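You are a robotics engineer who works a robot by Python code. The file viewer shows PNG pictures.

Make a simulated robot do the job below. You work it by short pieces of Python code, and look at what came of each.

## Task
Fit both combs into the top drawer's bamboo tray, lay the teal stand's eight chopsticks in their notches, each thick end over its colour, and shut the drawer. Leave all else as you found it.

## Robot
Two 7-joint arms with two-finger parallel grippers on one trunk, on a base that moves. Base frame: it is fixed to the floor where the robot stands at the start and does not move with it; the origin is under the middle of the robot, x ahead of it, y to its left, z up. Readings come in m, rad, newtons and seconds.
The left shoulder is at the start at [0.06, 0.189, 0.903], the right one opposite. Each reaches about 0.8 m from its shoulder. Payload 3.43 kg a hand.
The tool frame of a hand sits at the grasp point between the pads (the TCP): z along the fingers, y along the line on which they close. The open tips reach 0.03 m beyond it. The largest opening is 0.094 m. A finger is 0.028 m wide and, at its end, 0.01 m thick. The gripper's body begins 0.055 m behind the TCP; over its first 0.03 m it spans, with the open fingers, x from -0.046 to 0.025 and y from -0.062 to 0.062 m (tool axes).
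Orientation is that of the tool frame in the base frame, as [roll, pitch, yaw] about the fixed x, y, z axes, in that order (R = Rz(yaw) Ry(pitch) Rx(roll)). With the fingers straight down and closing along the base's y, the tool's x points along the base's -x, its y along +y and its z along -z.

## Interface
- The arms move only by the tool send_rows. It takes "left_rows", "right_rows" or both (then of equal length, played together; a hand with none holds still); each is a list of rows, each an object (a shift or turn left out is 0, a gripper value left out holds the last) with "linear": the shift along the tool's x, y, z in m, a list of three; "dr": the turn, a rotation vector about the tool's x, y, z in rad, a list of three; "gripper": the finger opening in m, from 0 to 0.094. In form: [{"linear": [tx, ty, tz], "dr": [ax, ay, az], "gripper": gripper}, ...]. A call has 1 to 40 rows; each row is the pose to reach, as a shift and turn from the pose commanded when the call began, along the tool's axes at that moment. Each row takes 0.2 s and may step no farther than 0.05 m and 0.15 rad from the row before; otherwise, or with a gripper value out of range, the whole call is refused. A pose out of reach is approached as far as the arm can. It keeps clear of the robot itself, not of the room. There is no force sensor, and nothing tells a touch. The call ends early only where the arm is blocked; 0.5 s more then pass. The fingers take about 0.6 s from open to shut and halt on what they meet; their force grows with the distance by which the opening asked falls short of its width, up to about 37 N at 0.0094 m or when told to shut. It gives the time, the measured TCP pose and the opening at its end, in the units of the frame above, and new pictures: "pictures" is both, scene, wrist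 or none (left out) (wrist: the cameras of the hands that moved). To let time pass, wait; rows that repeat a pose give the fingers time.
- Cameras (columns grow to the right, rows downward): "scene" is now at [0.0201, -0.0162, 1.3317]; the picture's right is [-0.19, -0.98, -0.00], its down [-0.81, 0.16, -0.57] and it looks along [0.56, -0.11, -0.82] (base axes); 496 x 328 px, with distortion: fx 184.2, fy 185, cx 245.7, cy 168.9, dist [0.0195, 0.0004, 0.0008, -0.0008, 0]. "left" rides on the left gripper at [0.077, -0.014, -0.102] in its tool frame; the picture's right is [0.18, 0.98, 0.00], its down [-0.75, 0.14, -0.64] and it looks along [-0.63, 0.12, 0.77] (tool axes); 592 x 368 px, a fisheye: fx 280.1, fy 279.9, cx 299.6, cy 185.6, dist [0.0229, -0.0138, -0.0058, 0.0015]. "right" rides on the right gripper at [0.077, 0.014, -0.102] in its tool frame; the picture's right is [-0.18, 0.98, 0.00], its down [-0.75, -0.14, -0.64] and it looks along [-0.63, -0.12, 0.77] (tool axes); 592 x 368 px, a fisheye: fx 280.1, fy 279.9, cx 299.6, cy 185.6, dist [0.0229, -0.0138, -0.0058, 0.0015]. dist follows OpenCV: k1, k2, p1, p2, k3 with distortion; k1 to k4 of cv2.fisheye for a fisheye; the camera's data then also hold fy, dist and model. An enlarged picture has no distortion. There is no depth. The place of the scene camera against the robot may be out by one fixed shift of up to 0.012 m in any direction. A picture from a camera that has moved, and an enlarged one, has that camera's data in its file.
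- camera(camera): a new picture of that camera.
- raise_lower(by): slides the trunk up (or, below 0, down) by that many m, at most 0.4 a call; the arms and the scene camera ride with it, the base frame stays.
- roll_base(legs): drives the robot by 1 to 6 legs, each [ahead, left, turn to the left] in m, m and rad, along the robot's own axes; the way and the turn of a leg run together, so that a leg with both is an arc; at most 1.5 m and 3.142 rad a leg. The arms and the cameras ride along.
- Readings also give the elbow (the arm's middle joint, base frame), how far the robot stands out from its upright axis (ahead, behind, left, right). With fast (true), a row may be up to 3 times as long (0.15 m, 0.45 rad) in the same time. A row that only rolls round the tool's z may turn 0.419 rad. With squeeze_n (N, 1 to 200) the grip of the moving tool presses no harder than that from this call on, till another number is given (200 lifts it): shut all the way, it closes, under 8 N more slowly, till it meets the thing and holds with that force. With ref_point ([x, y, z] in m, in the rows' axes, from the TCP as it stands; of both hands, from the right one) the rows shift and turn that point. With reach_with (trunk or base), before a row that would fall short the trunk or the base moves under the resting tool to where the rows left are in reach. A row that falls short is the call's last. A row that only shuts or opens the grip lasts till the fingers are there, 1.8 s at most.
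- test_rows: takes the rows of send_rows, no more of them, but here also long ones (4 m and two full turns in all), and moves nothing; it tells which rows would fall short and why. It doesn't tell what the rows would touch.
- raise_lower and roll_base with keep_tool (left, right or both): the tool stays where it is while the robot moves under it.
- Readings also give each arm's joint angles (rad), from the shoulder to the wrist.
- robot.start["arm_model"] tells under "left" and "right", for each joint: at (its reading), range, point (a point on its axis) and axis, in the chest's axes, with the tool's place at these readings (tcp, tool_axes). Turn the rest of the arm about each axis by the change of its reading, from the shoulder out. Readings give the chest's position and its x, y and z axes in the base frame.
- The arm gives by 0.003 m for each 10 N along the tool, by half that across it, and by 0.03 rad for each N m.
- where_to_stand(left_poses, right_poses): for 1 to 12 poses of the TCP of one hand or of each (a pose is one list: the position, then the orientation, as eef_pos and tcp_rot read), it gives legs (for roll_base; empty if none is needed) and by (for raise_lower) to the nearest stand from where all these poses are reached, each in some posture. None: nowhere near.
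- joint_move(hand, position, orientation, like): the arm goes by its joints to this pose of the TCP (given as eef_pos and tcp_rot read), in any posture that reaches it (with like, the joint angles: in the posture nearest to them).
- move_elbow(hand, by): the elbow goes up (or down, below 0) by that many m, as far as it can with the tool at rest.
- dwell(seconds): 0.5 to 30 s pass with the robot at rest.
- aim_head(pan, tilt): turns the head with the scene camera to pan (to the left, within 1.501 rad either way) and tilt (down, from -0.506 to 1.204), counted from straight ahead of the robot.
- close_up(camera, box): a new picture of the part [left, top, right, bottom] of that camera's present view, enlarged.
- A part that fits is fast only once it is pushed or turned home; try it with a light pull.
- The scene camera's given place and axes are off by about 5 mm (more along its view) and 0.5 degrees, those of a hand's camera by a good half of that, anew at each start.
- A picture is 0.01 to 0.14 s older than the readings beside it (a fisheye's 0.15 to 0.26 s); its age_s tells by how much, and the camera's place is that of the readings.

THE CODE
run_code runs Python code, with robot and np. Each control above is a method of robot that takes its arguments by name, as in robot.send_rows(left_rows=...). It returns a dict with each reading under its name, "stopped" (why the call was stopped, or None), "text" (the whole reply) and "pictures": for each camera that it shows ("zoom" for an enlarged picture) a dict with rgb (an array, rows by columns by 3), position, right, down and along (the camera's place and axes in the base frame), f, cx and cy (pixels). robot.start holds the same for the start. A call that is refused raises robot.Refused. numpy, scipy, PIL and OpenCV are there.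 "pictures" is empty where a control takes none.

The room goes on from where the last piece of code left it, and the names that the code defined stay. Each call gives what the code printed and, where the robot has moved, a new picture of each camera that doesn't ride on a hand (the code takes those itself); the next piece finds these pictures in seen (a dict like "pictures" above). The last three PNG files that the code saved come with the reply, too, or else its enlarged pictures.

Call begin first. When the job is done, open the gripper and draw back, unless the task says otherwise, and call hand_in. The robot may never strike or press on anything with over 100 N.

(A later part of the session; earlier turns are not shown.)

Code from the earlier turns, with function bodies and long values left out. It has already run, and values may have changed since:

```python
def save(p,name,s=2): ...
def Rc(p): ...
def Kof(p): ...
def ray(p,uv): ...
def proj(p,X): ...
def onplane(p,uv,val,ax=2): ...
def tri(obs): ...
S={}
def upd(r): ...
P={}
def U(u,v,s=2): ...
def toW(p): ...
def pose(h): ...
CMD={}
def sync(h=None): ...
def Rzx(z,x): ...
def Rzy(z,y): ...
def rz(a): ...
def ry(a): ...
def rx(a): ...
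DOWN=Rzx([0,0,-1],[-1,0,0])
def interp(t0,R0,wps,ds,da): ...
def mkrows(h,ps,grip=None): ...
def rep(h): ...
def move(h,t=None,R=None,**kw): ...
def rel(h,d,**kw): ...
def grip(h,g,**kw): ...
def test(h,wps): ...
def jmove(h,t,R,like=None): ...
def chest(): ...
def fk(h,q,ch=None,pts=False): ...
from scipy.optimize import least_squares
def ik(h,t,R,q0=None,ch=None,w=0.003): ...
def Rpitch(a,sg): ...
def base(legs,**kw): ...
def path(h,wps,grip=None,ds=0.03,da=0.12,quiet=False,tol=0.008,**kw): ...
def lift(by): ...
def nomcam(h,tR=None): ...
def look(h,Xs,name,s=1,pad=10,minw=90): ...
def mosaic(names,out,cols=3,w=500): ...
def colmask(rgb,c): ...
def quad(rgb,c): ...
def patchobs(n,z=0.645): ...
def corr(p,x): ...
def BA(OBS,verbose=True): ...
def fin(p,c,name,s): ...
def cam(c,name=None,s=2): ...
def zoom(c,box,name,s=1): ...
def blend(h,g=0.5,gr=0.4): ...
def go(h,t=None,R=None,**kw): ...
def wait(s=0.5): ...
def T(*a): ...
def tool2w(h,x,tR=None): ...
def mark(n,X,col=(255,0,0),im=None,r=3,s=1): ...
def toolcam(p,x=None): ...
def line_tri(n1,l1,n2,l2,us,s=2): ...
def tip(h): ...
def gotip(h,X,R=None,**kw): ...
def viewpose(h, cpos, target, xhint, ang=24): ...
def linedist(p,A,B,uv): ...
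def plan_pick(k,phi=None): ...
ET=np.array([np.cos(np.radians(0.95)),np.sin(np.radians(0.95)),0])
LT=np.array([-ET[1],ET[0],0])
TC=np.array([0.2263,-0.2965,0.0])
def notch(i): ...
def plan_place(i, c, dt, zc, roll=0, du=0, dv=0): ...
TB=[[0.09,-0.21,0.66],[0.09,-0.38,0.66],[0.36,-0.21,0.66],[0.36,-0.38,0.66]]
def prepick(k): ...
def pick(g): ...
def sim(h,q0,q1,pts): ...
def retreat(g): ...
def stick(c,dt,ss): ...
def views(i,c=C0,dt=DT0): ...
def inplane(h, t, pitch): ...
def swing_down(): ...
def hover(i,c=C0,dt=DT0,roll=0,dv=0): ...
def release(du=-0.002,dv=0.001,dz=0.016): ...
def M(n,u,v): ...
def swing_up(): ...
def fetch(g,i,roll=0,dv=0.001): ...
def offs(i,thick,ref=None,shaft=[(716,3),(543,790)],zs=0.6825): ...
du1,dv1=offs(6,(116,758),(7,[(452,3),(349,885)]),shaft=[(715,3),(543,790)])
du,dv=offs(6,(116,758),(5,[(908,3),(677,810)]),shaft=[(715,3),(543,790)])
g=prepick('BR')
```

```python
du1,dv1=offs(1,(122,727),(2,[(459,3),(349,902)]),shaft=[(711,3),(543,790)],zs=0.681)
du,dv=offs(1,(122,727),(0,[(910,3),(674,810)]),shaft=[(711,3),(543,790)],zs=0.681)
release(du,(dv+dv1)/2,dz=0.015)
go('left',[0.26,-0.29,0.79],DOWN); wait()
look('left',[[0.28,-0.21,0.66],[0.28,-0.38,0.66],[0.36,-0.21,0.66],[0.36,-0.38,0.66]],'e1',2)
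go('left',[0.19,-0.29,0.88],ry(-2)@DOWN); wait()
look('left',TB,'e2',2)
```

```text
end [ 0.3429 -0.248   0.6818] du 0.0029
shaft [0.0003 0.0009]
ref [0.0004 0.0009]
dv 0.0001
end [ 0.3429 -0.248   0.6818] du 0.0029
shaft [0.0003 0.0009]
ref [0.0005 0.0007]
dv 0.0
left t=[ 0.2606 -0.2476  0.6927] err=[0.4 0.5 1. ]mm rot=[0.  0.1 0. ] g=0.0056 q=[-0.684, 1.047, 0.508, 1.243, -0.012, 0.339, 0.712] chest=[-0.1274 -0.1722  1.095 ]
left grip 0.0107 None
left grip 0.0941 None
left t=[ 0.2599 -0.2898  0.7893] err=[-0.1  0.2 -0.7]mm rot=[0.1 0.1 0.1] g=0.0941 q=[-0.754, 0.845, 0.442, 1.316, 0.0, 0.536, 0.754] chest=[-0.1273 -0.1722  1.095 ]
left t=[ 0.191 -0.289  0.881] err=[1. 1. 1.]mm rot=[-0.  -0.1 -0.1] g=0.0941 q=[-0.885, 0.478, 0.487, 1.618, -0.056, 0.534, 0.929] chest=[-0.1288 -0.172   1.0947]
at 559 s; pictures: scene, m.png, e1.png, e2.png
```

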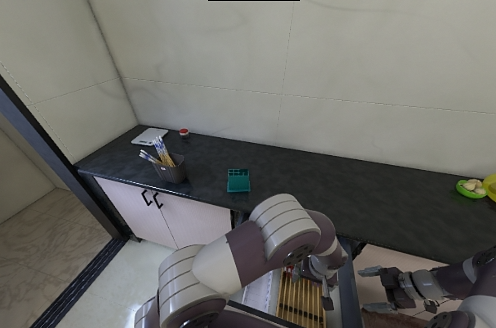

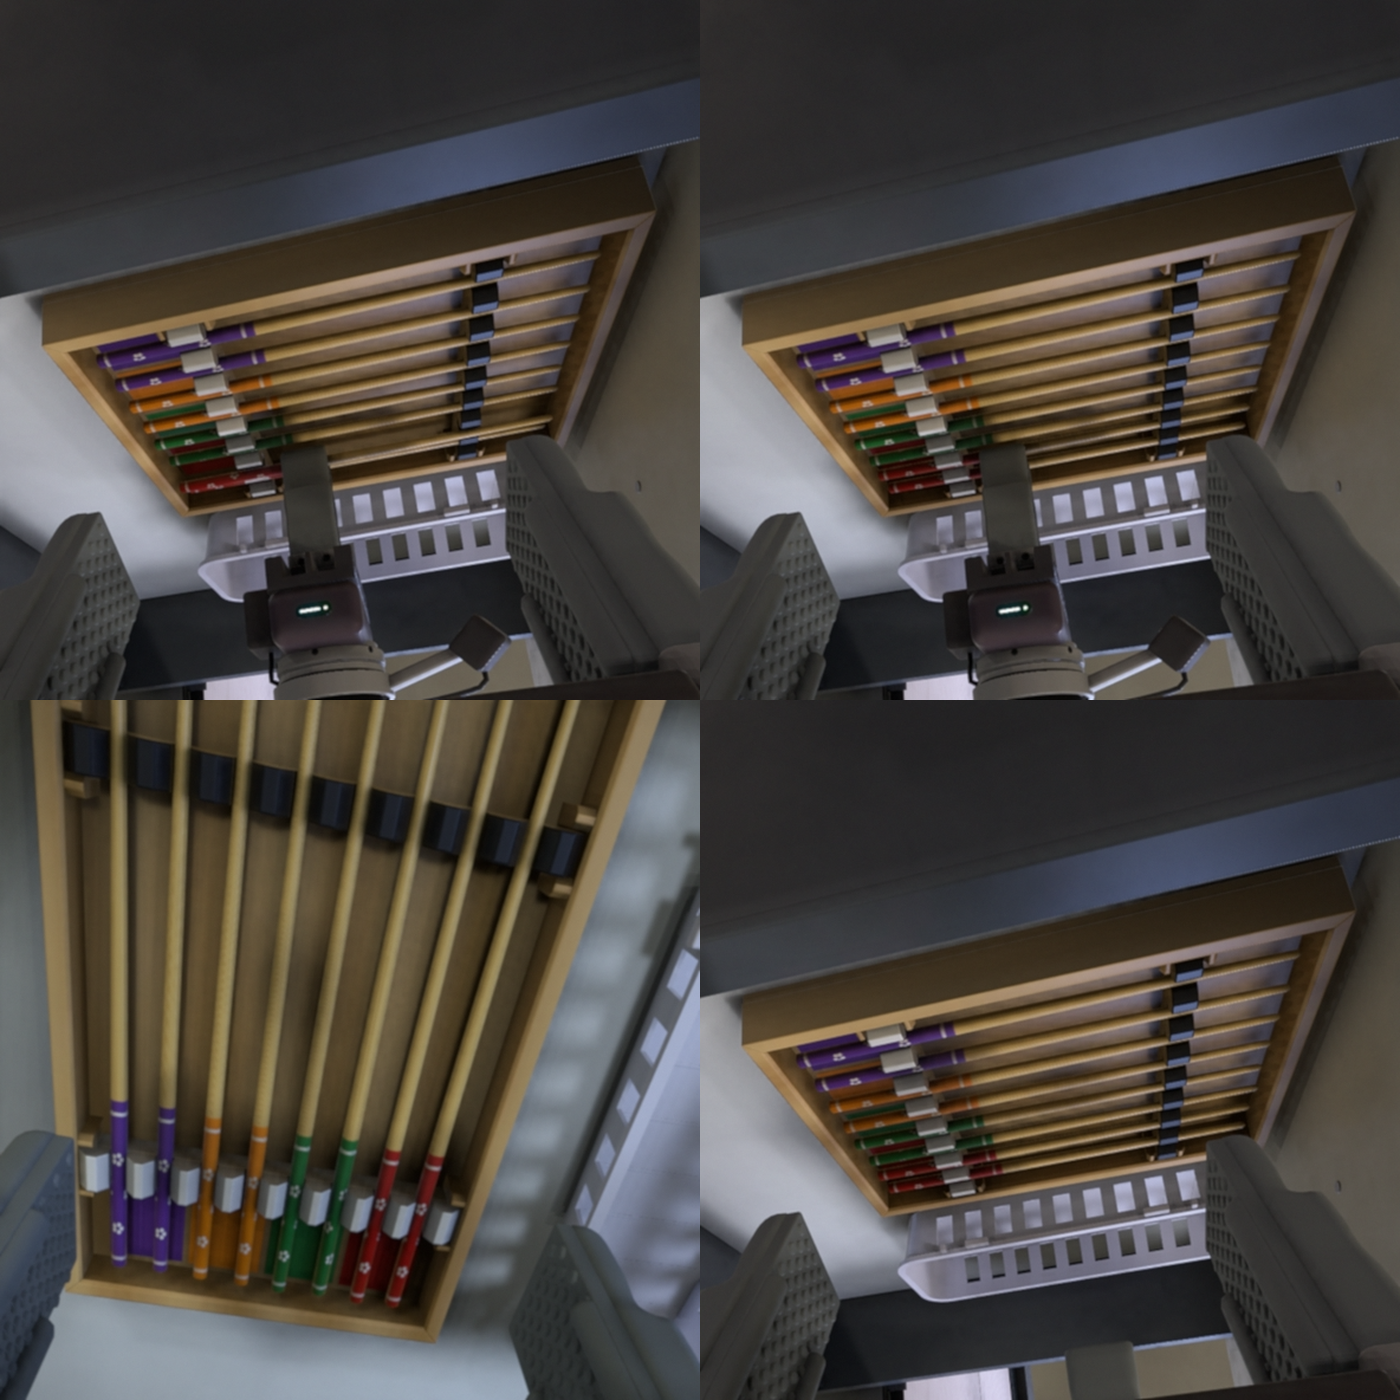

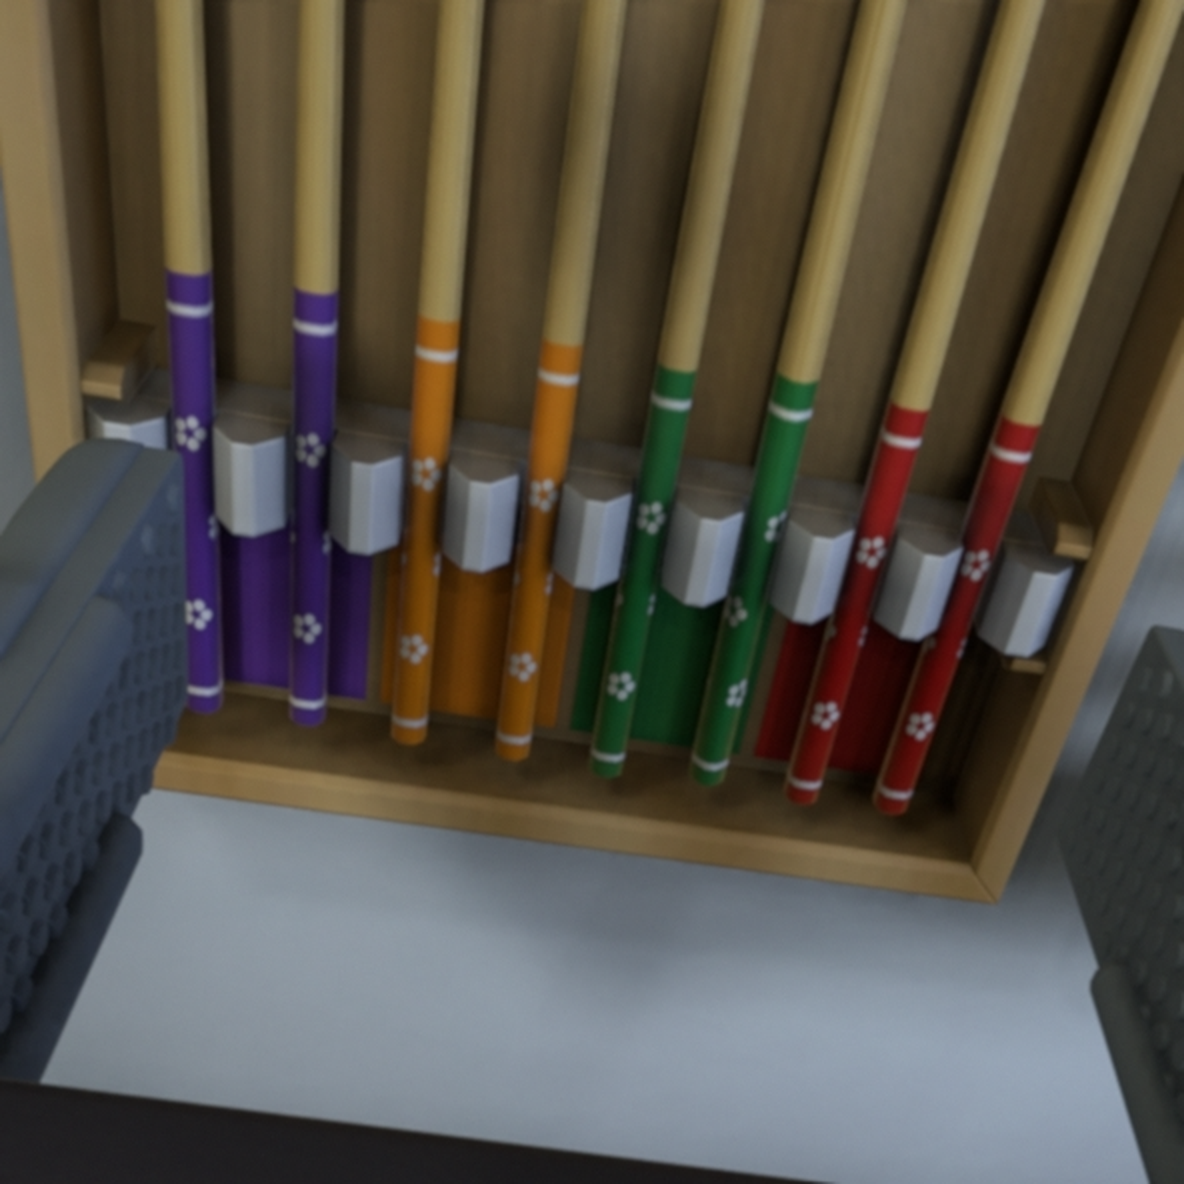

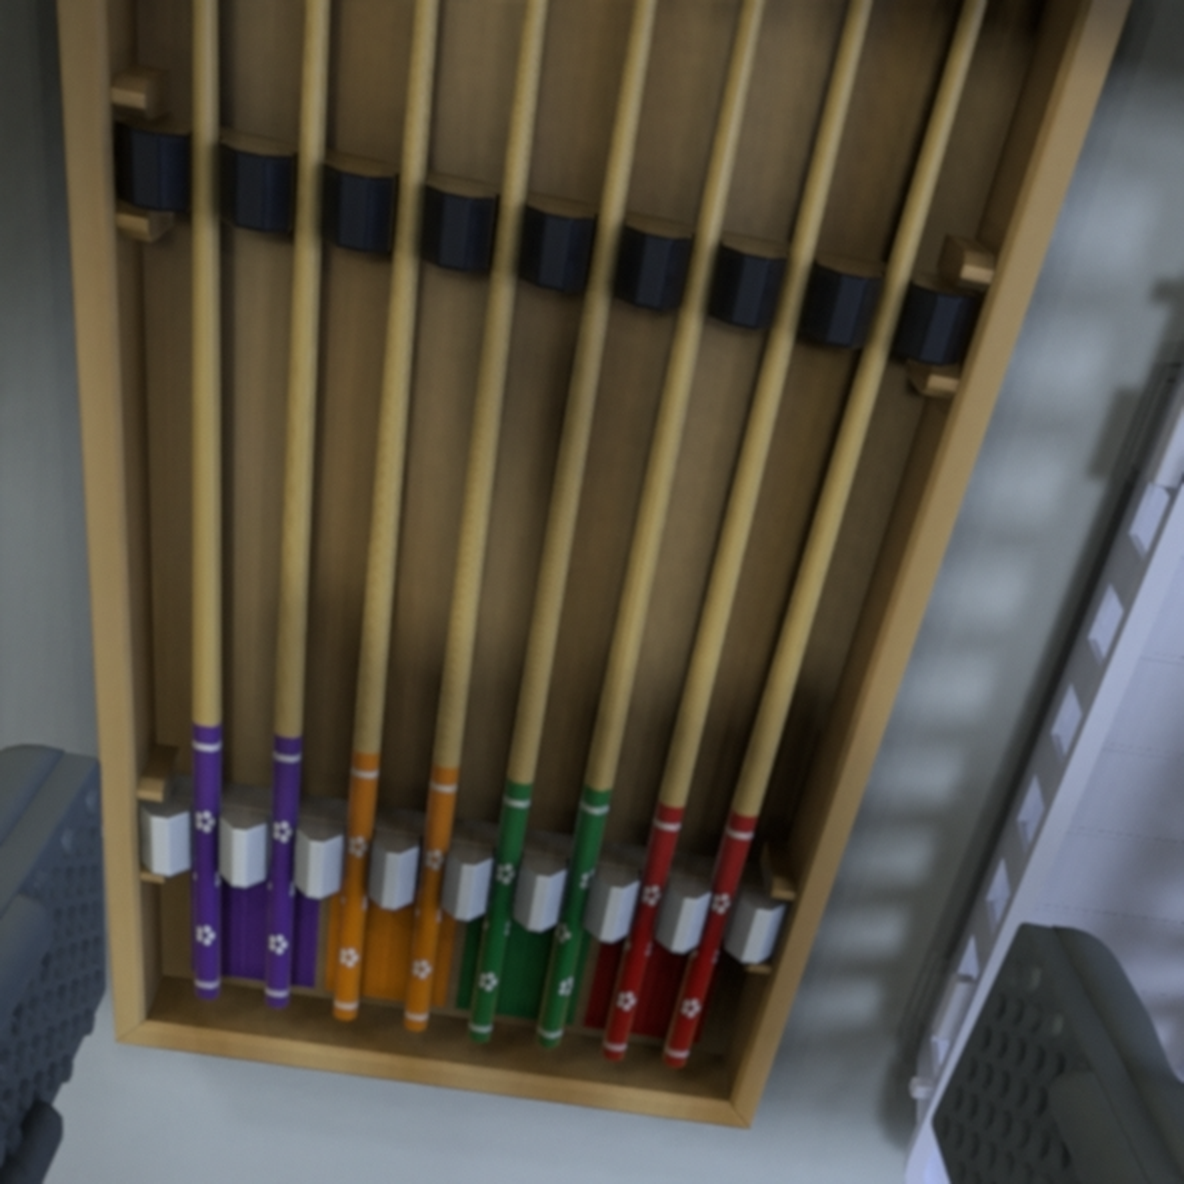

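```python
go('left',[0.22,-0.1,0.95],DOWN); go('left',[0.2,0.15,1.0],DOWN); wait()
look('right',TB,'e3',0)
im=mark('e3',[notch(i)+ET*du+LT*0.0006+[0,0,0.6582] for i in range(8) for du in(-0.11,-0.05,0,0.04,0.11)],s=2); im.save('e3.png')
mosaic(['o0','e3'],'m.png',2,700)
for n in('e2',):
    for row,us in((745,[207,287,366,444,519,595,668,742]),):
        pass
X=onplane(P['e2'],[U(207,745),U(287,757),U(366,773),U(444,787),U(518,802),U(595,808),U(668,825),U(741,833)],0.6605); print((X-TC)@LT/0.019,(X-TC)@ET)
```

```text
left t=[ 0.2209 -0.1019  0.9521] err=[ 0.9 -1.9  2.1]mm rot=[-0.3 -0.1 -0.2] g=0.0941 q=[-0.389, 0.105, 0.497, 1.958, 0.003, 0.579, 0.38] chest=[-0.1288 -0.1712  1.0954]
left t=[0.1989 0.1513 1.0006] err=[-1.1  1.3  0.6]mm rot=[-0.   0.  -0.1] g=0.0941 q=[0.457, -0.01, 0.426, 2.002, 0.0, 0.724, -0.464] chest=[-0.129  -0.171   1.0954]
[-3.5286 -2.5234 -1.5153 -0.5073  0.4653  1.4673  2.4578  3.4319] [0.0443 0.0441 0.0449 0.0453 0.0461 0.0443 0.0457 0.0447]
at 564 s; pictures: scene, e3.png, m.png
```

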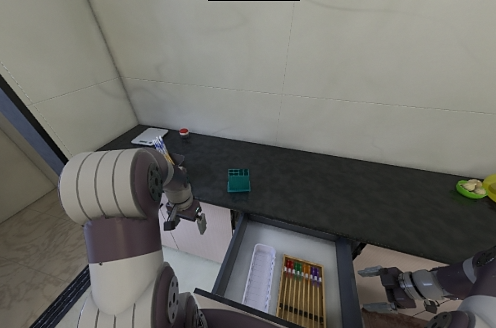

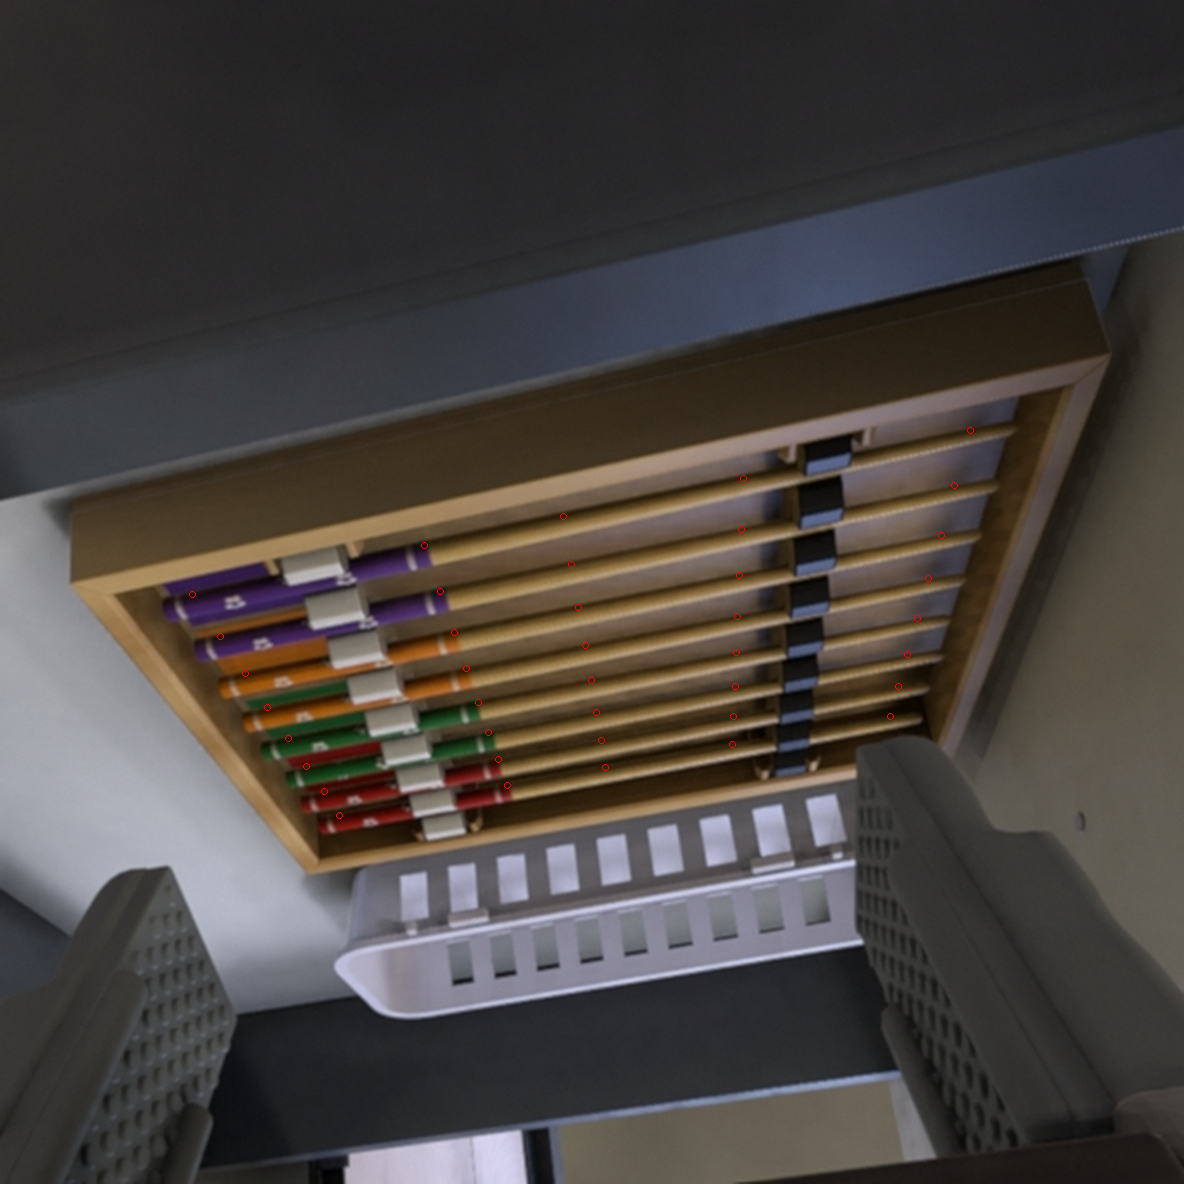

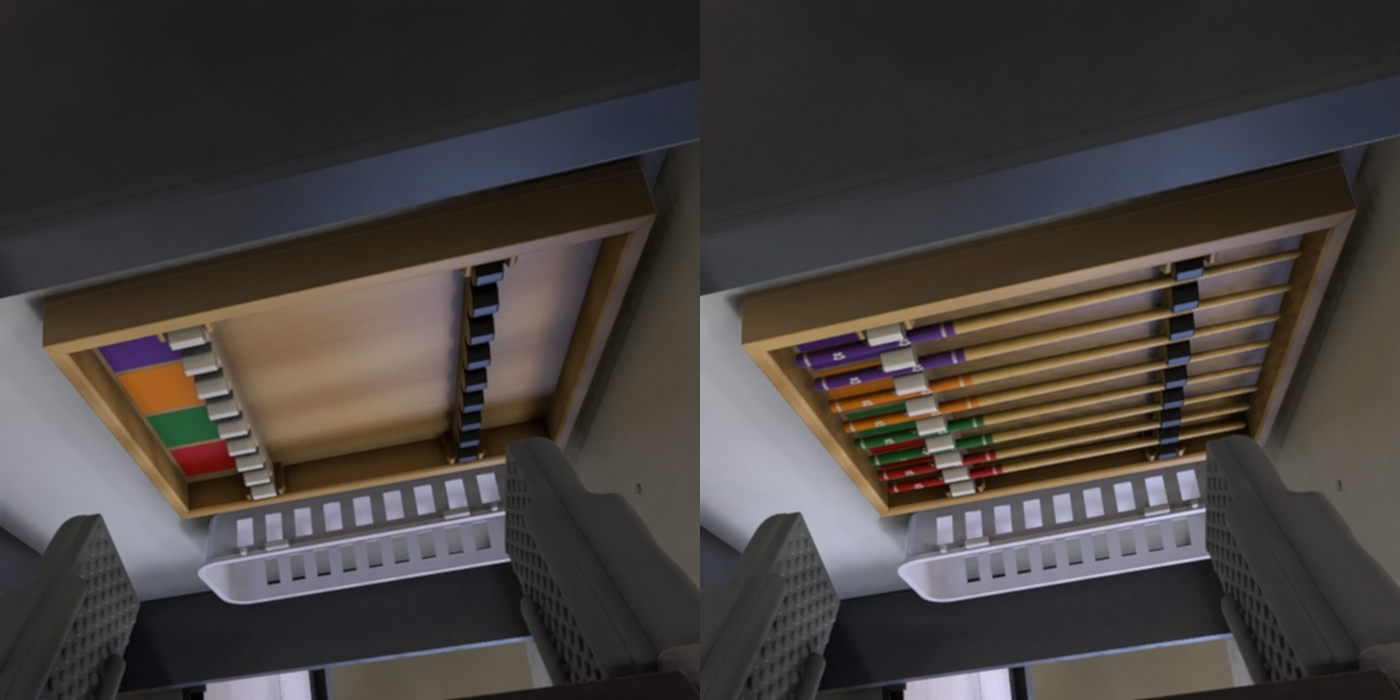

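```python
go('right',[0.22,-0.56,0.95],rz(90)@DOWN)
go('left',[0.25,-0.15,0.9],DOWN); 
Rv=ry(-18)@DOWN
go('left',[0.245,-0.28,0.82],Rv); go('left',[0.235,-0.28,0.74],Rv,ds=0.02); wait()
print(P['e3']['position'],nomcam('left')['position'])
look('left',[[0.28,-0.21,0.64],[0.28,-0.26,0.64],[0.30,-0.21,0.67]],'q1',2,minw=70)
look('left',[[0.28,-0.28,0.64],[0.28,-0.33,0.64],[0.30,-0.3,0.67]],'q2',2,minw=70);
```

```text
right t=[ 0.2208 -0.56    0.9486] err=[ 0.8 -0.  -1.4]mm rot=[ 0.2  0.1 -0.2] g=0.0939 q=[0.611, 0.255, 0.408, 1.847, 0.005, 0.635, -2.182] chest=[-0.1296 -0.17    1.0951]
left t=[ 0.2502 -0.1504  0.9001] err=[ 0.2 -0.4  0.1]mm rot=[ 0.4 -0.  -0.1] g=0.0941 q=[-0.487, 0.34, 0.52, 1.758, -0.01, 0.529, 0.49] chest=[-0.1283 -0.1709  1.0951]
left t=[ 0.2479 -0.2798  0.8183] err=[ 2.9  0.2 -1.7]mm rot=[0.1 0.3 0.3] g=0.0941 q=[-0.869, 0.501, 0.817, 1.358, -0.749, 0.351, 1.562] chest=[-0.1288 -0.1713  1.0951]
left t=[ 0.2348 -0.2792  0.7405] err=[-0.2  0.8  0.5]mm rot=[0.  0.2 0.1] g=0.0941 q=[-0.892, 0.641, 1.014, 1.107, -0.939, 0.298, 1.785] chest=[-0.1286 -0.171   1.0951]
[ 0.2251 -0.6137  0.89  ] [ 0.1305 -0.2941  0.8138]
at 571 s; pictures: scene, q1.png, q2.png
```

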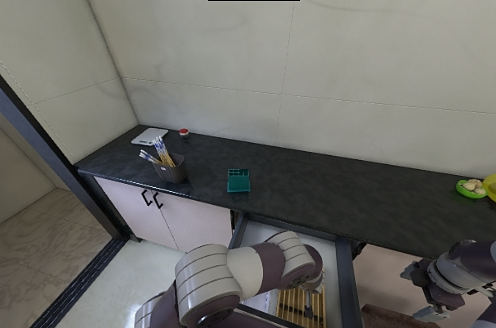

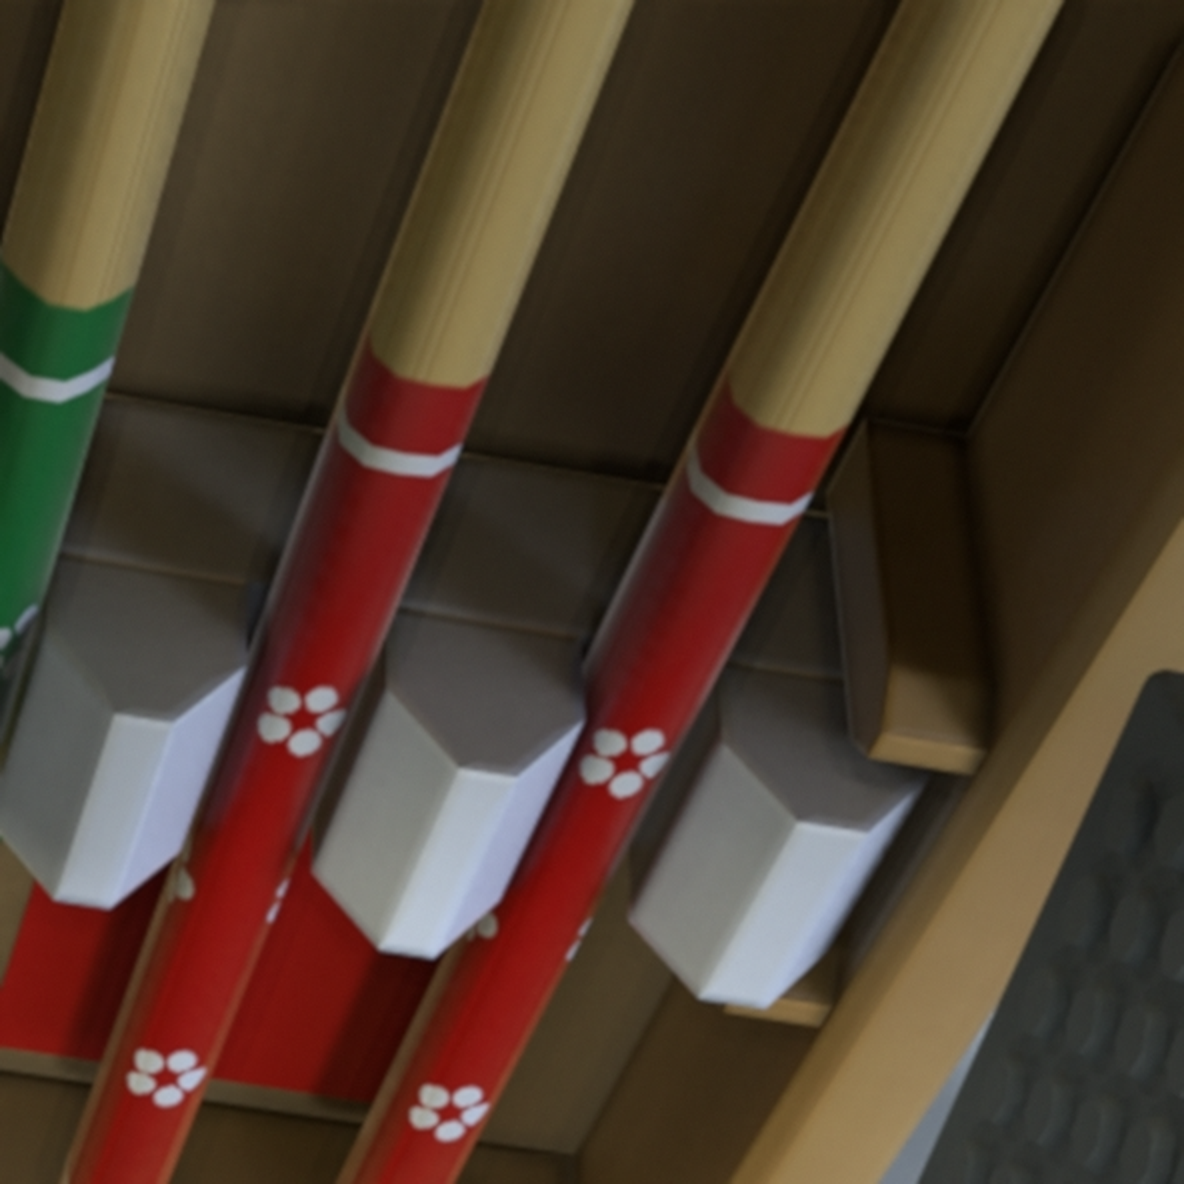

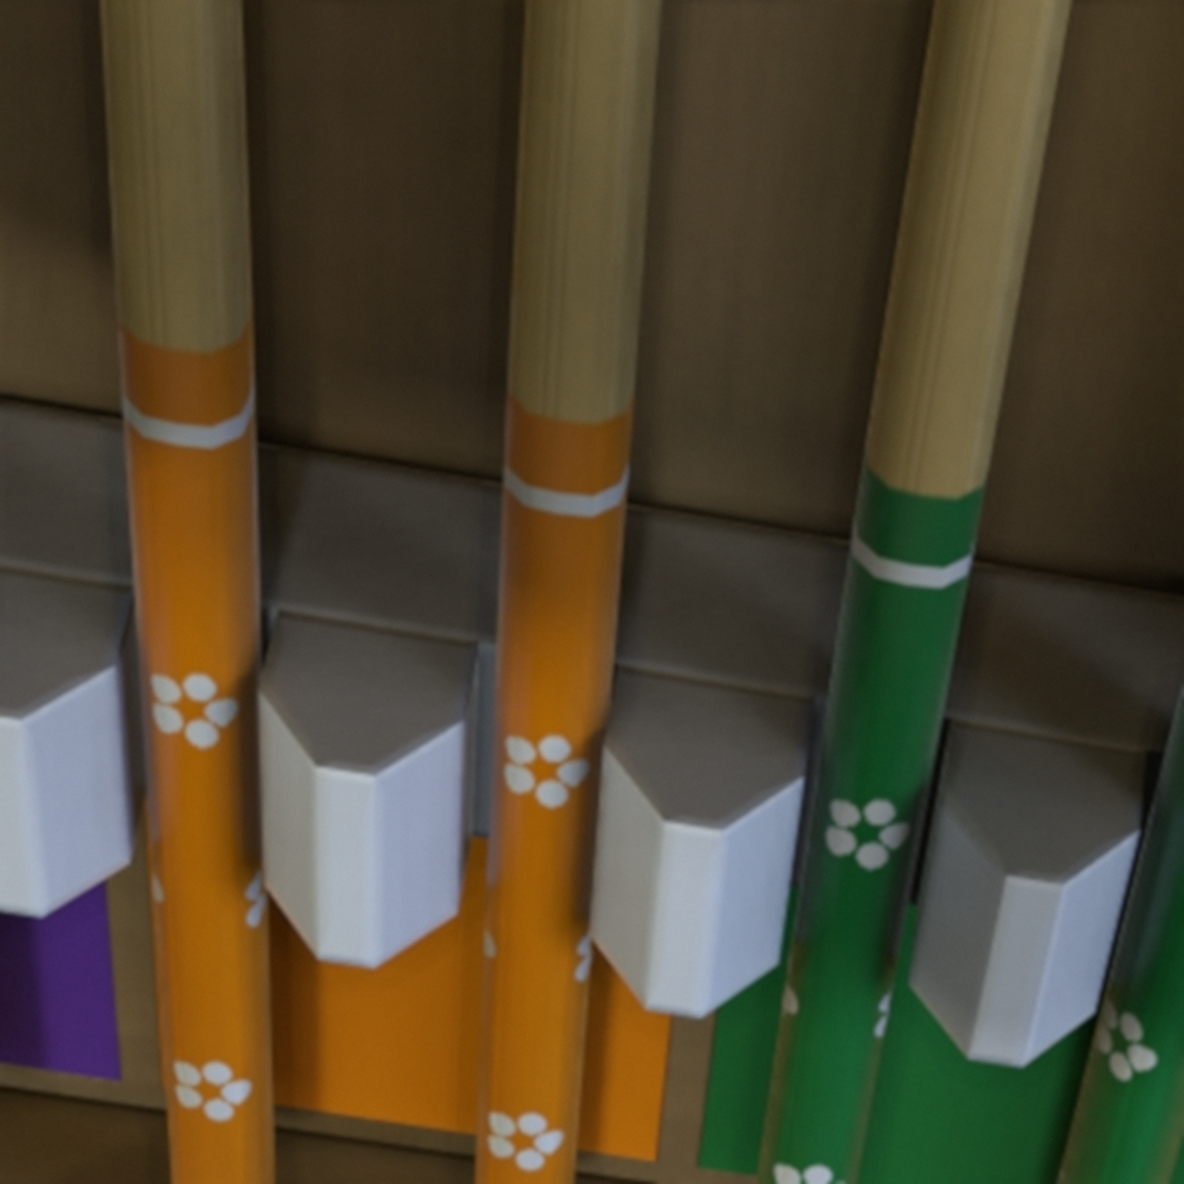

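```python
print('cabinet behind',onplane(P['sr'],[U(815,345),U(985,535)],0))
go('left',[0.24,-0.27,0.88],DOWN,ds=0.025); go('left',[0.22,-0.1,0.95],DOWN); go('left',[0.2,0.15,1.0],DOWN)
go('right',[0.22,-0.42,1.0],DOWN)
upd(robot.aim_head(pan=0,tilt=1.05))
base([[-0.2,0,0],[-0.16,0.135,0]])
lift(-0.08)
rep('left'); rep('right')
Rh=Rpitch(12,1)
t=np.array([-0.06,-0.222,0.76]); q,e=ik('right',t,Rh,[0,0.75,1.0,1.6,0,-1.6,1.57]); print(q,e)
print(sim('right',S['right_joint angles'],q,[[0,0,0.03],[0.09,0,-0.1]]))
```

```text
cabinet behind [[-1.9703 -1.1272  0.    ]
 [-2.0096 -0.1964  0.    ]]
left t=[ 0.2376 -0.2724  0.8798] err=[-2.4 -2.4 -0.2]mm rot=[-0.3 -0.1 -0. ] g=0.0941 q=[-0.759, 0.557, 0.438, 1.534, 0.003, 0.606, 0.754] chest=[-0.1285 -0.1706  1.0951]
left t=[ 0.2215 -0.0998  0.9511] err=[1.5 0.2 1.1]mm rot=[-0.3 -0.1  0. ] g=0.0941 q=[-0.387, 0.108, 0.496, 1.962, 0.009, 0.572, 0.379] chest=[-0.1287 -0.1704  1.0951]
left t=[0.2006 0.1511 0.9993] err=[ 0.6  1.1 -0.7]mm rot=[-0.  -0.1 -0. ] g=0.0941 q=[0.459, -0.007, 0.422, 2.002, 0.002, 0.724, -0.461] chest=[-0.1295 -0.1703  1.0947]
right t=[ 0.2201 -0.4194  0.9998] err=[ 0.1  0.6 -0.2]mm rot=[-0.3  0.3  0.3] g=0.0939 q=[0.206, 0.003, 0.384, 2.039, -0.007, 0.719, -0.204] chest=[-0.1295 -0.1699  1.0947]
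base [-0.4913 -0.0379  0.    ] 0.0030000000000000027 None
chest [-0.4919 -0.0386  1.0158] None
left t=[-0.1637  0.283   0.9206] err=[0. 0. 0.]mm rot=[0. 0. 0.] g=0.0941 q=[0.456, -0.009, 0.424, 2.004, -0.002, 0.719, -0.457] chest=[-0.4919 -0.0386  1.0158]
right t=[-0.1424 -0.2875  0.9212] err=[0. 0. 0.]mm rot=[0. 0. 0.] g=0.0939 q=[0.208, 0.002, 0.387, 2.039, -0.005, 0.717, -0.208] chest=[-0.4919 -0.0386  1.0158]
[-0.0261  0.6996  1.1234  1.7277  0.0294 -1.7702  1.5835] 1.1380431059858985e-05
[[-0.1431 -0.2875  0.8921 -0.2326 -0.2877  1.0224]
 [-0.0934 -0.2869  0.8495 -0.2019 -0.2662  0.9627]
 [-0.0519 -0.2827  0.8128 -0.1729 -0.243   0.9065]
 [-0.02   -0.2756  0.783  -0.1476 -0.2193  0.8574]
 [ 0.0012 -0.2664  0.7606 -0.1283 -0.1962  0.8182]
 [ 0.0109 -0.2557  0.7463 -0.1174 -0.1748  0.7908]
 [ 0.0088 -0.2443  0.7404 -0.1176 -0.1562  0.7758]
 [-0.0051 -0.2328  0.7429 -0.1307 -0.1416  0.773 ]
 [-0.0306 -0.222   0.7538 -0.1578 -0.132   0.7808]]
at 587 s; pictures: scene
```

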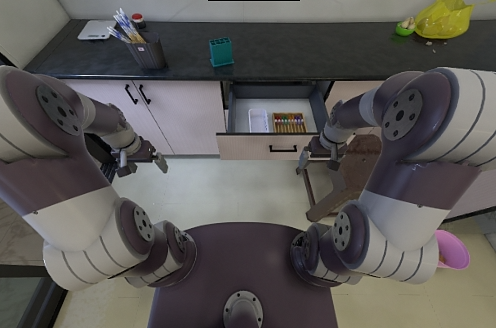

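```python
base([[-0.1,0,0]])
t=np.array([-0.14,-0.222,0.76]); q,e=ik('right',t,Rh,q); print(q,e, sim('right',S['right_joint angles'],q,[[0,0,0.03]]).max(0))
jmove('right',t,Rh,q); grip('right',0.035)
base([[0.07,0,0]])
go('right',[-0.045,-0.2226,0.746],Rh); wait(); cam('right','h6')
mark('h6',[[0.0095,-0.161,0.734],[0.0095,-0.283,0.734]],s=2,r=5).save('h6.png')
```

```text
base [-0.5946 -0.0416  0.    ] 0.007000000000000006 None
[-0.0199  0.708   1.0816  1.6963  0.0246 -1.7058  1.58  ] 3.731334772340492e-06 [-0.0773 -0.222   0.8921]
right t=[-0.1386 -0.2233  0.7608] err=[ 1.4 -1.3  0.8]mm rot=[-0.3  0.2 -0.3] g=0.0939 q=[-0.028, 0.684, 1.105, 1.688, 0.037, -1.695, 1.581] chest=[-0.5926 -0.0383  1.0164]
right grip 0.0353 None
base [-0.5231 -0.0382  0.    ] 0.0020000000000000018 None
right t=[-0.0454 -0.2218  0.746 ] err=[-0.4  0.8  0. ]mm rot=[-0.  -0.  -0.2] g=0.0353 q=[-0.026, 0.757, 1.065, 1.59, 0.033, -1.635, 1.581] chest=[-0.5218 -0.0385  1.0164]
at 597 s; pictures: scene, h6.png
```

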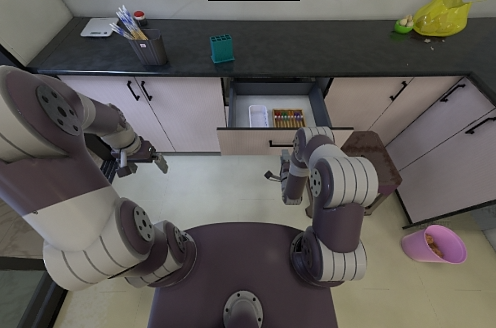

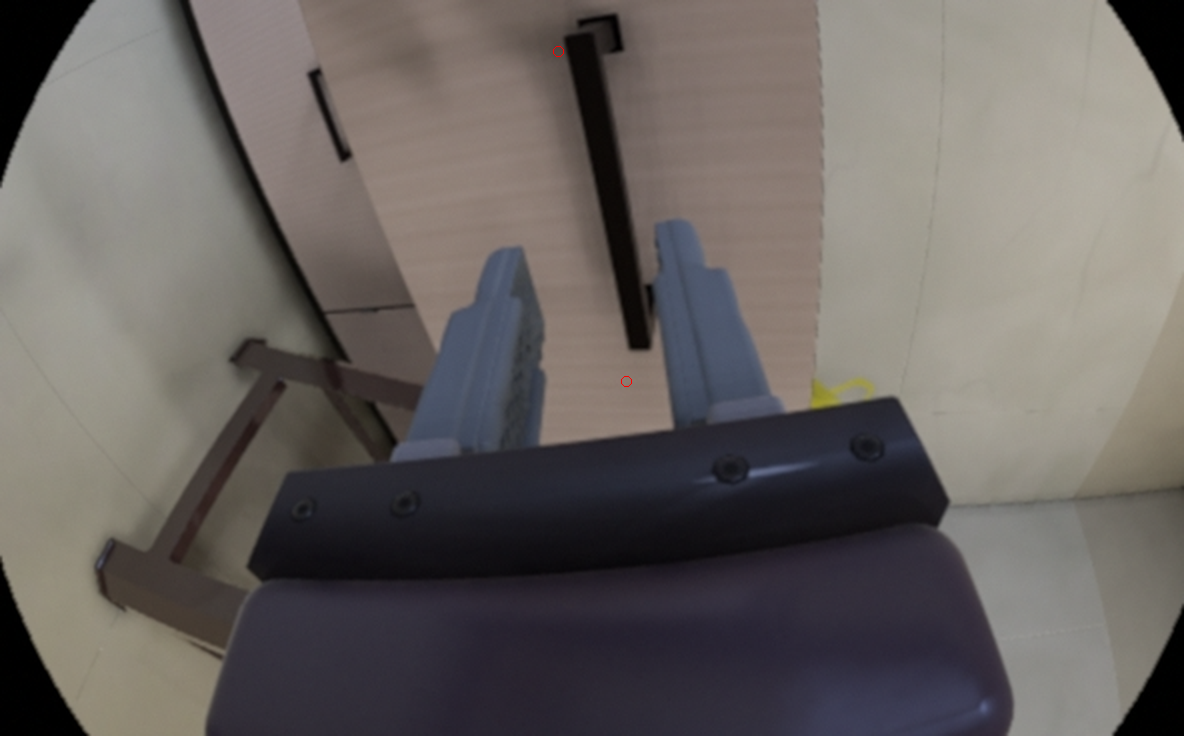

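```python
def handle(n,a,b):
    p=P[n]; da,db=ray(p,U(*a)),ray(p,U(*b))
    f=lambda x:np.r_[np.cross(x+[0,0.061,0]-p['position'],da),np.cross(x-[0,0.061,0]-p['position'],db)]
    s=least_squares(f,[0.02,-0.22,0.734]); return s.x,s.fun
print(handle('h6',(577,36),(640,349)))
print(handle('h2',(602,74),(655,368)))
print('h5 left corner',onplane(P['h5'],U(537,70),-0.161,1),P['h5']['tcp'][0])
print('h6 left corner',onplane(P['h6'],U(577,36),-0.161,1))
```

```text
(array([ 0.0268, -0.2202,  0.7362]), array([ 0.0001,  0.0006, -0.    , -0.0004, -0.0005,  0.0001]))
(array([ 0.4172, -0.2157,  0.7345]), array([ 0.    ,  0.0001, -0.    , -0.    , -0.    ,  0.    ]))
h5 left corner [ 0.0071 -0.161   0.7347] [ 0.0002 -0.2226  0.7366]
h6 left corner [ 0.045  -0.161   0.7306]
at 597 s; pictures: none, as the robot has not moved
```

```python
go('right',[0.017,-0.2215,0.7375],Rh,ds=0.012); wait(); cam('right','h7',1)
grip('right',0.0,squeeze_n=25)
if not 0.008<S['right_gripper_width']<0.014: raise RuntimeError('no hold')
rel('right',[0.006,0,0],ds=0.003,quiet=True)
rel('right',[0.144,0.0015,0],ds=0.008)
base([[0.21,0,0]],keep_tool='right'); rep('right')
look('scene',[[0.15,-0.05,0.7],[0.5,-0.45,0.65]],'s9',2);
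```

```text
right t=[ 0.0159 -0.2217  0.7361] err=[-1.1 -0.2 -1.4]mm rot=[-0.  -0.  -0.2] g=0.0353 q=[-0.017, 0.848, 0.944, 1.438, 0.028, -1.452, 1.574] chest=[-0.5218 -0.0384  1.0164]
right grip 0.0109 None
right t=[ 0.1664 -0.2196  0.7372] err=[-0.   0.5  0.4]mm rot=[-0.1 -0.6 -0.1] g=0.0109 q=[-0.014, 1.15, 0.606, 1.007, 0.028, -0.993, 1.557] chest=[-0.5215 -0.0384  1.0163]
base [-0.3147 -0.0375  0.    ] 0.0 None
right t=[ 0.1644 -0.2203  0.7385] err=[0. 0. 0.]mm rot=[0. 0. 0.] g=0.0109 q=[-0.033, 0.782, 1.087, 1.536, 0.042, -1.637, 1.58] chest=[-0.3132 -0.0364  1.0157]
at 610 s; pictures: scene, h7.png, s9.png
```

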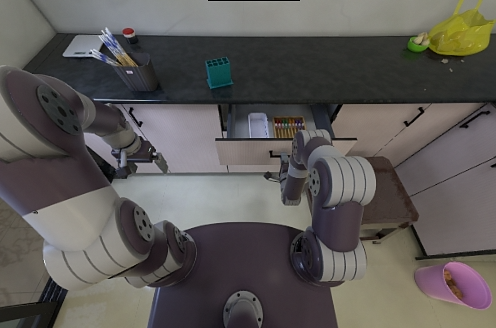

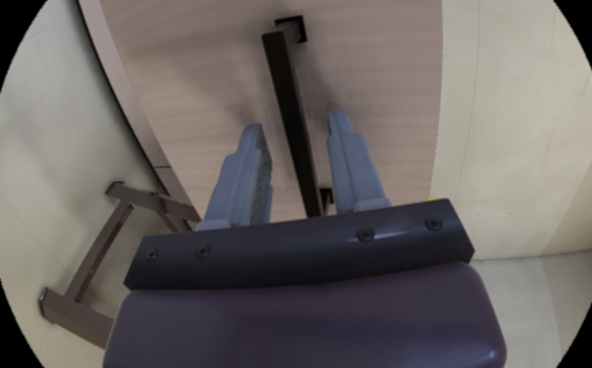

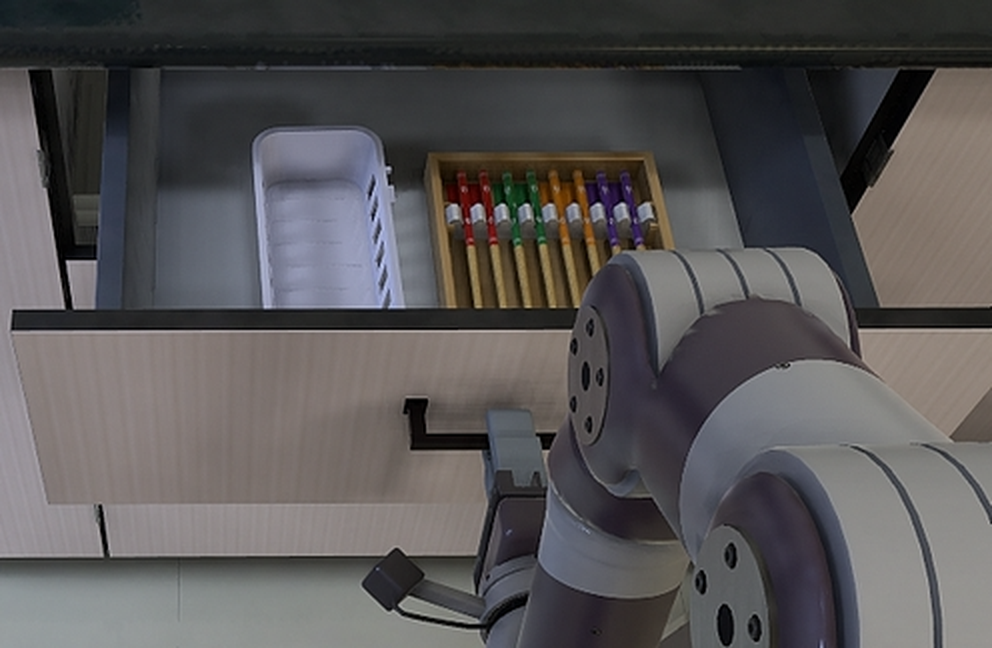

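```python
move('right',[0.28,-0.2192,0.7372],ds=0.008)
look('scene',[[0.25,-0.05,0.7],[0.5,-0.45,0.65]],'s9',1)
move('right',[0.39,-0.2182,0.7368],ds=0.007)
for i in range(8):
    rel('right',[0.004,0,0],ds=0.002); wait()
    e=pose('right')[0]-CMD['right'][0]
    if e[0]<-0.0045: break
cam('right','h8',2); look('scene',[[0.43,0.15,0.82],[0.43,-0.56,0.55]],'s10',2);
```

```text
right t=[ 0.2821 -0.2188  0.737 ] err=[ 2.1  0.4 -0.2]mm rot=[-0.  -0.5  0.1] g=0.0109 q=[-0.024, 0.929, 0.853, 1.272, 0.035, -1.295, 1.566] chest=[-0.3127 -0.0365  1.0157]
right t=[ 0.3933 -0.2176  0.7386] err=[3.3 0.6 1.8]mm rot=[ 0.1 -0.4  0. ] g=0.0109 q=[-0.023, 1.197, 0.576, 0.927, 0.038, -0.944, 1.55] chest=[-0.3107 -0.0373  1.0157]
right t=[ 0.3971 -0.2162  0.7376] err=[3.1 2.  0.8]mm rot=[ 0.1 -0.3  0.1] g=0.0109 q=[-0.021, 1.215, 0.56, 0.908, 0.037, -0.925, 1.552] chest=[-0.3117 -0.0373  1.0165]
right t=[ 0.3996 -0.2165  0.7366] err=[ 1.6  1.7 -0.2]mm rot=[ 0.1 -0.3 -0.1] g=0.0109 q=[-0.023, 1.227, 0.55, 0.895, 0.038, -0.915, 1.55] chest=[-0.3118 -0.0375  1.0151]
right t=[ 0.4021 -0.217   0.7383] err=[0.1 1.2 1.5]mm rot=[-0.  -0.3  0.1] g=0.0109 q=[-0.021, 1.237, 0.541, 0.885, 0.037, -0.902, 1.552] chest=[-0.3131 -0.0374  1.0149]
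right t=[ 0.4021 -0.217   0.7382] err=[-3.9  1.2  1.4]mm rot=[-0.  -0.2  0.1] g=0.0109 q=[-0.021, 1.244, 0.536, 0.88, 0.037, -0.897, 1.55] chest=[-0.3136 -0.0363  1.0163]
right t=[ 0.404  -0.2162  0.7377] err=[-6.   2.   0.9]mm rot=[-0.  -0.2  0.2] g=0.0109 q=[-0.021, 1.251, 0.529, 0.871, 0.037, -0.887, 1.55] chest=[-0.3147 -0.0378  1.0164]
at 624 s; pictures: scene, s9.png, h8.png, s10.png
```

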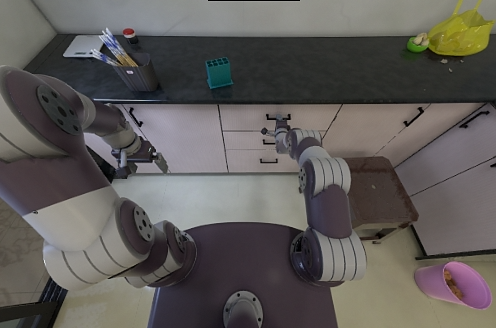

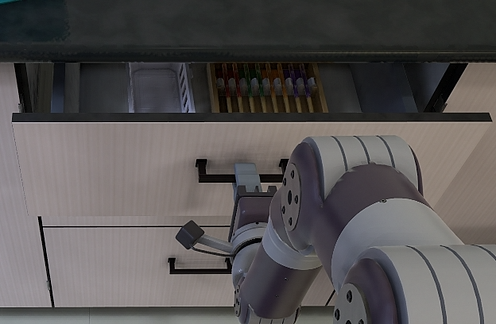

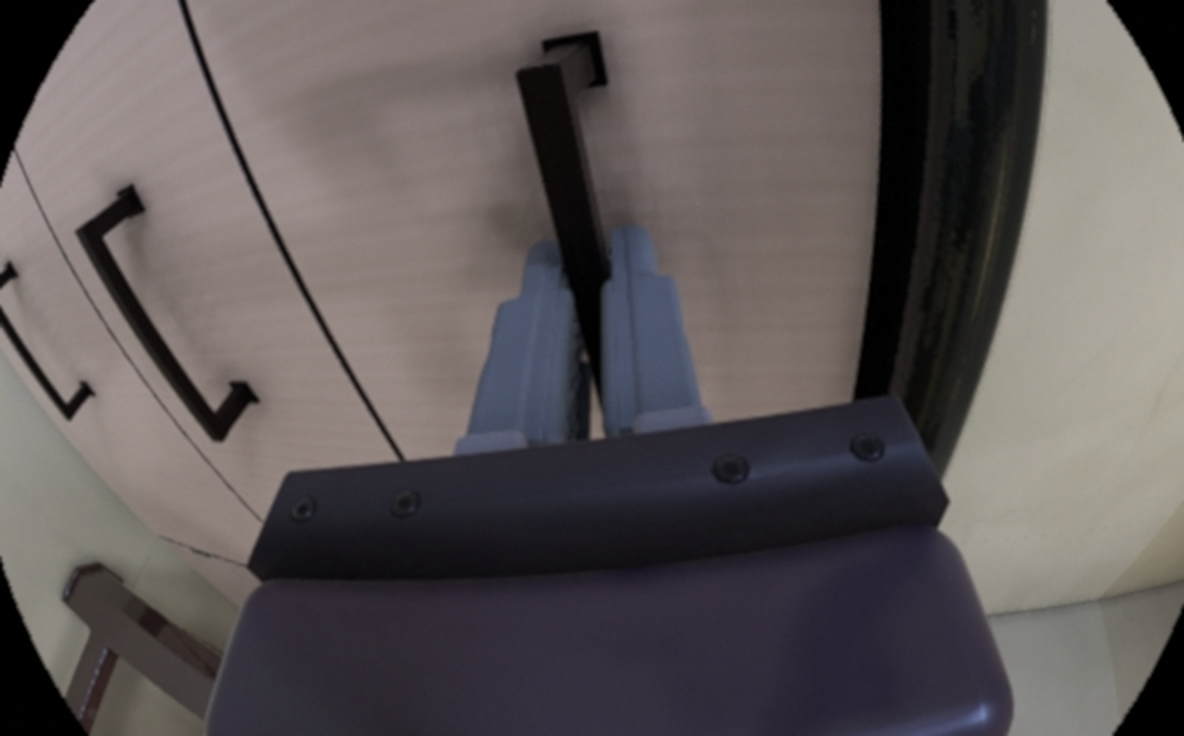

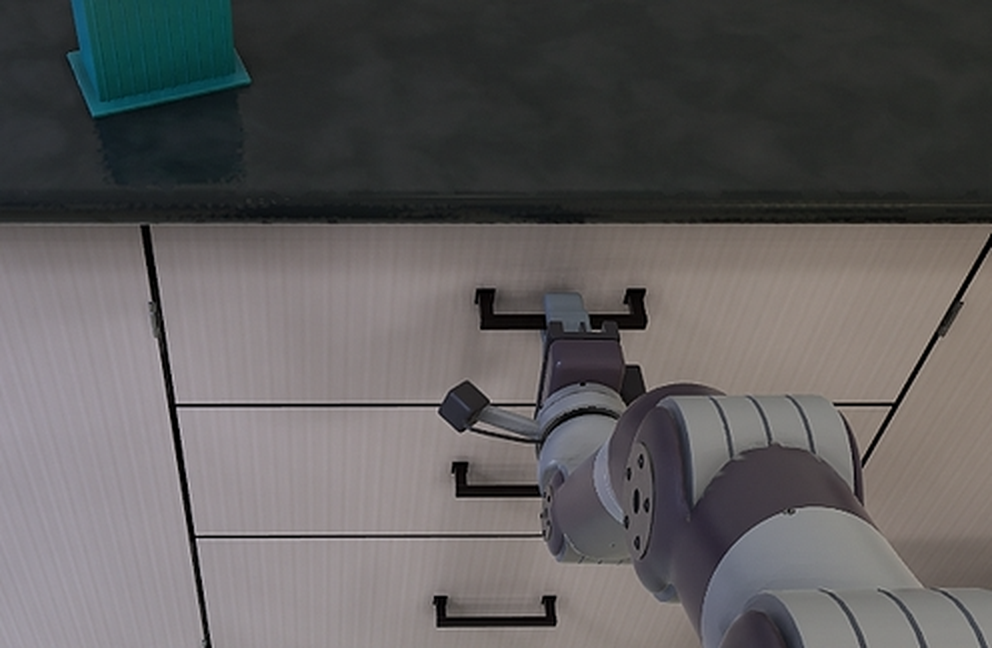

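```python
rel('right',[-0.005,0,0],ds=0.003)
grip('right',0.035); wait()
cam('right','h9',0)
go('right',[0.34,-0.2175,0.75],ds=0.012)
go('right',[0.27,-0.22,0.77],Rpitch(20,1),grip=0.094); grip('right',0.094)
base([[-0.1,0,0]]); wait(1.5)
upd(robot.aim_head(pan=0,tilt=0.9)); cam('scene','end',2)
look('scene',[[0.43,0.25,0.95],[0.43,-0.56,0.4]],'s10',2)
mosaic(['h3','h9'],'m.png',2,700)
```

```text
right t=[ 0.404  -0.2162  0.7377] err=[-1.   2.   0.9]mm rot=[-0.  -0.3  0.2] g=0.0109 q=[-0.021, 1.244, 0.534, 0.876, 0.037, -0.894, 1.55] chest=[-0.3132 -0.0371  1.0163]
right grip 0.0352 None
right t=[ 0.3399 -0.2182  0.7497] err=[-0.1 -0.7 -0.3]mm rot=[-0.1  0.1  0.1] g=0.0352 q=[-0.024, 1.002, 0.733, 1.134, 0.038, -1.103, 1.557] chest=[-0.3132 -0.0375  1.0155]
right t=[ 0.2685 -0.2195  0.7713] err=[-1.5  0.5  1.3]mm rot=[0.2 0.1 0.1] g=0.094 q=[-0.017, 0.693, 0.86, 1.463, 0.021, -1.093, 1.569] chest=[-0.3134 -0.0376  1.0155]
right grip 0.094 None
base [-0.4154 -0.038   0.    ] 0.0010000000000000009 None
at 633 s; pictures: scene, end.png, s10.png, m.png
```

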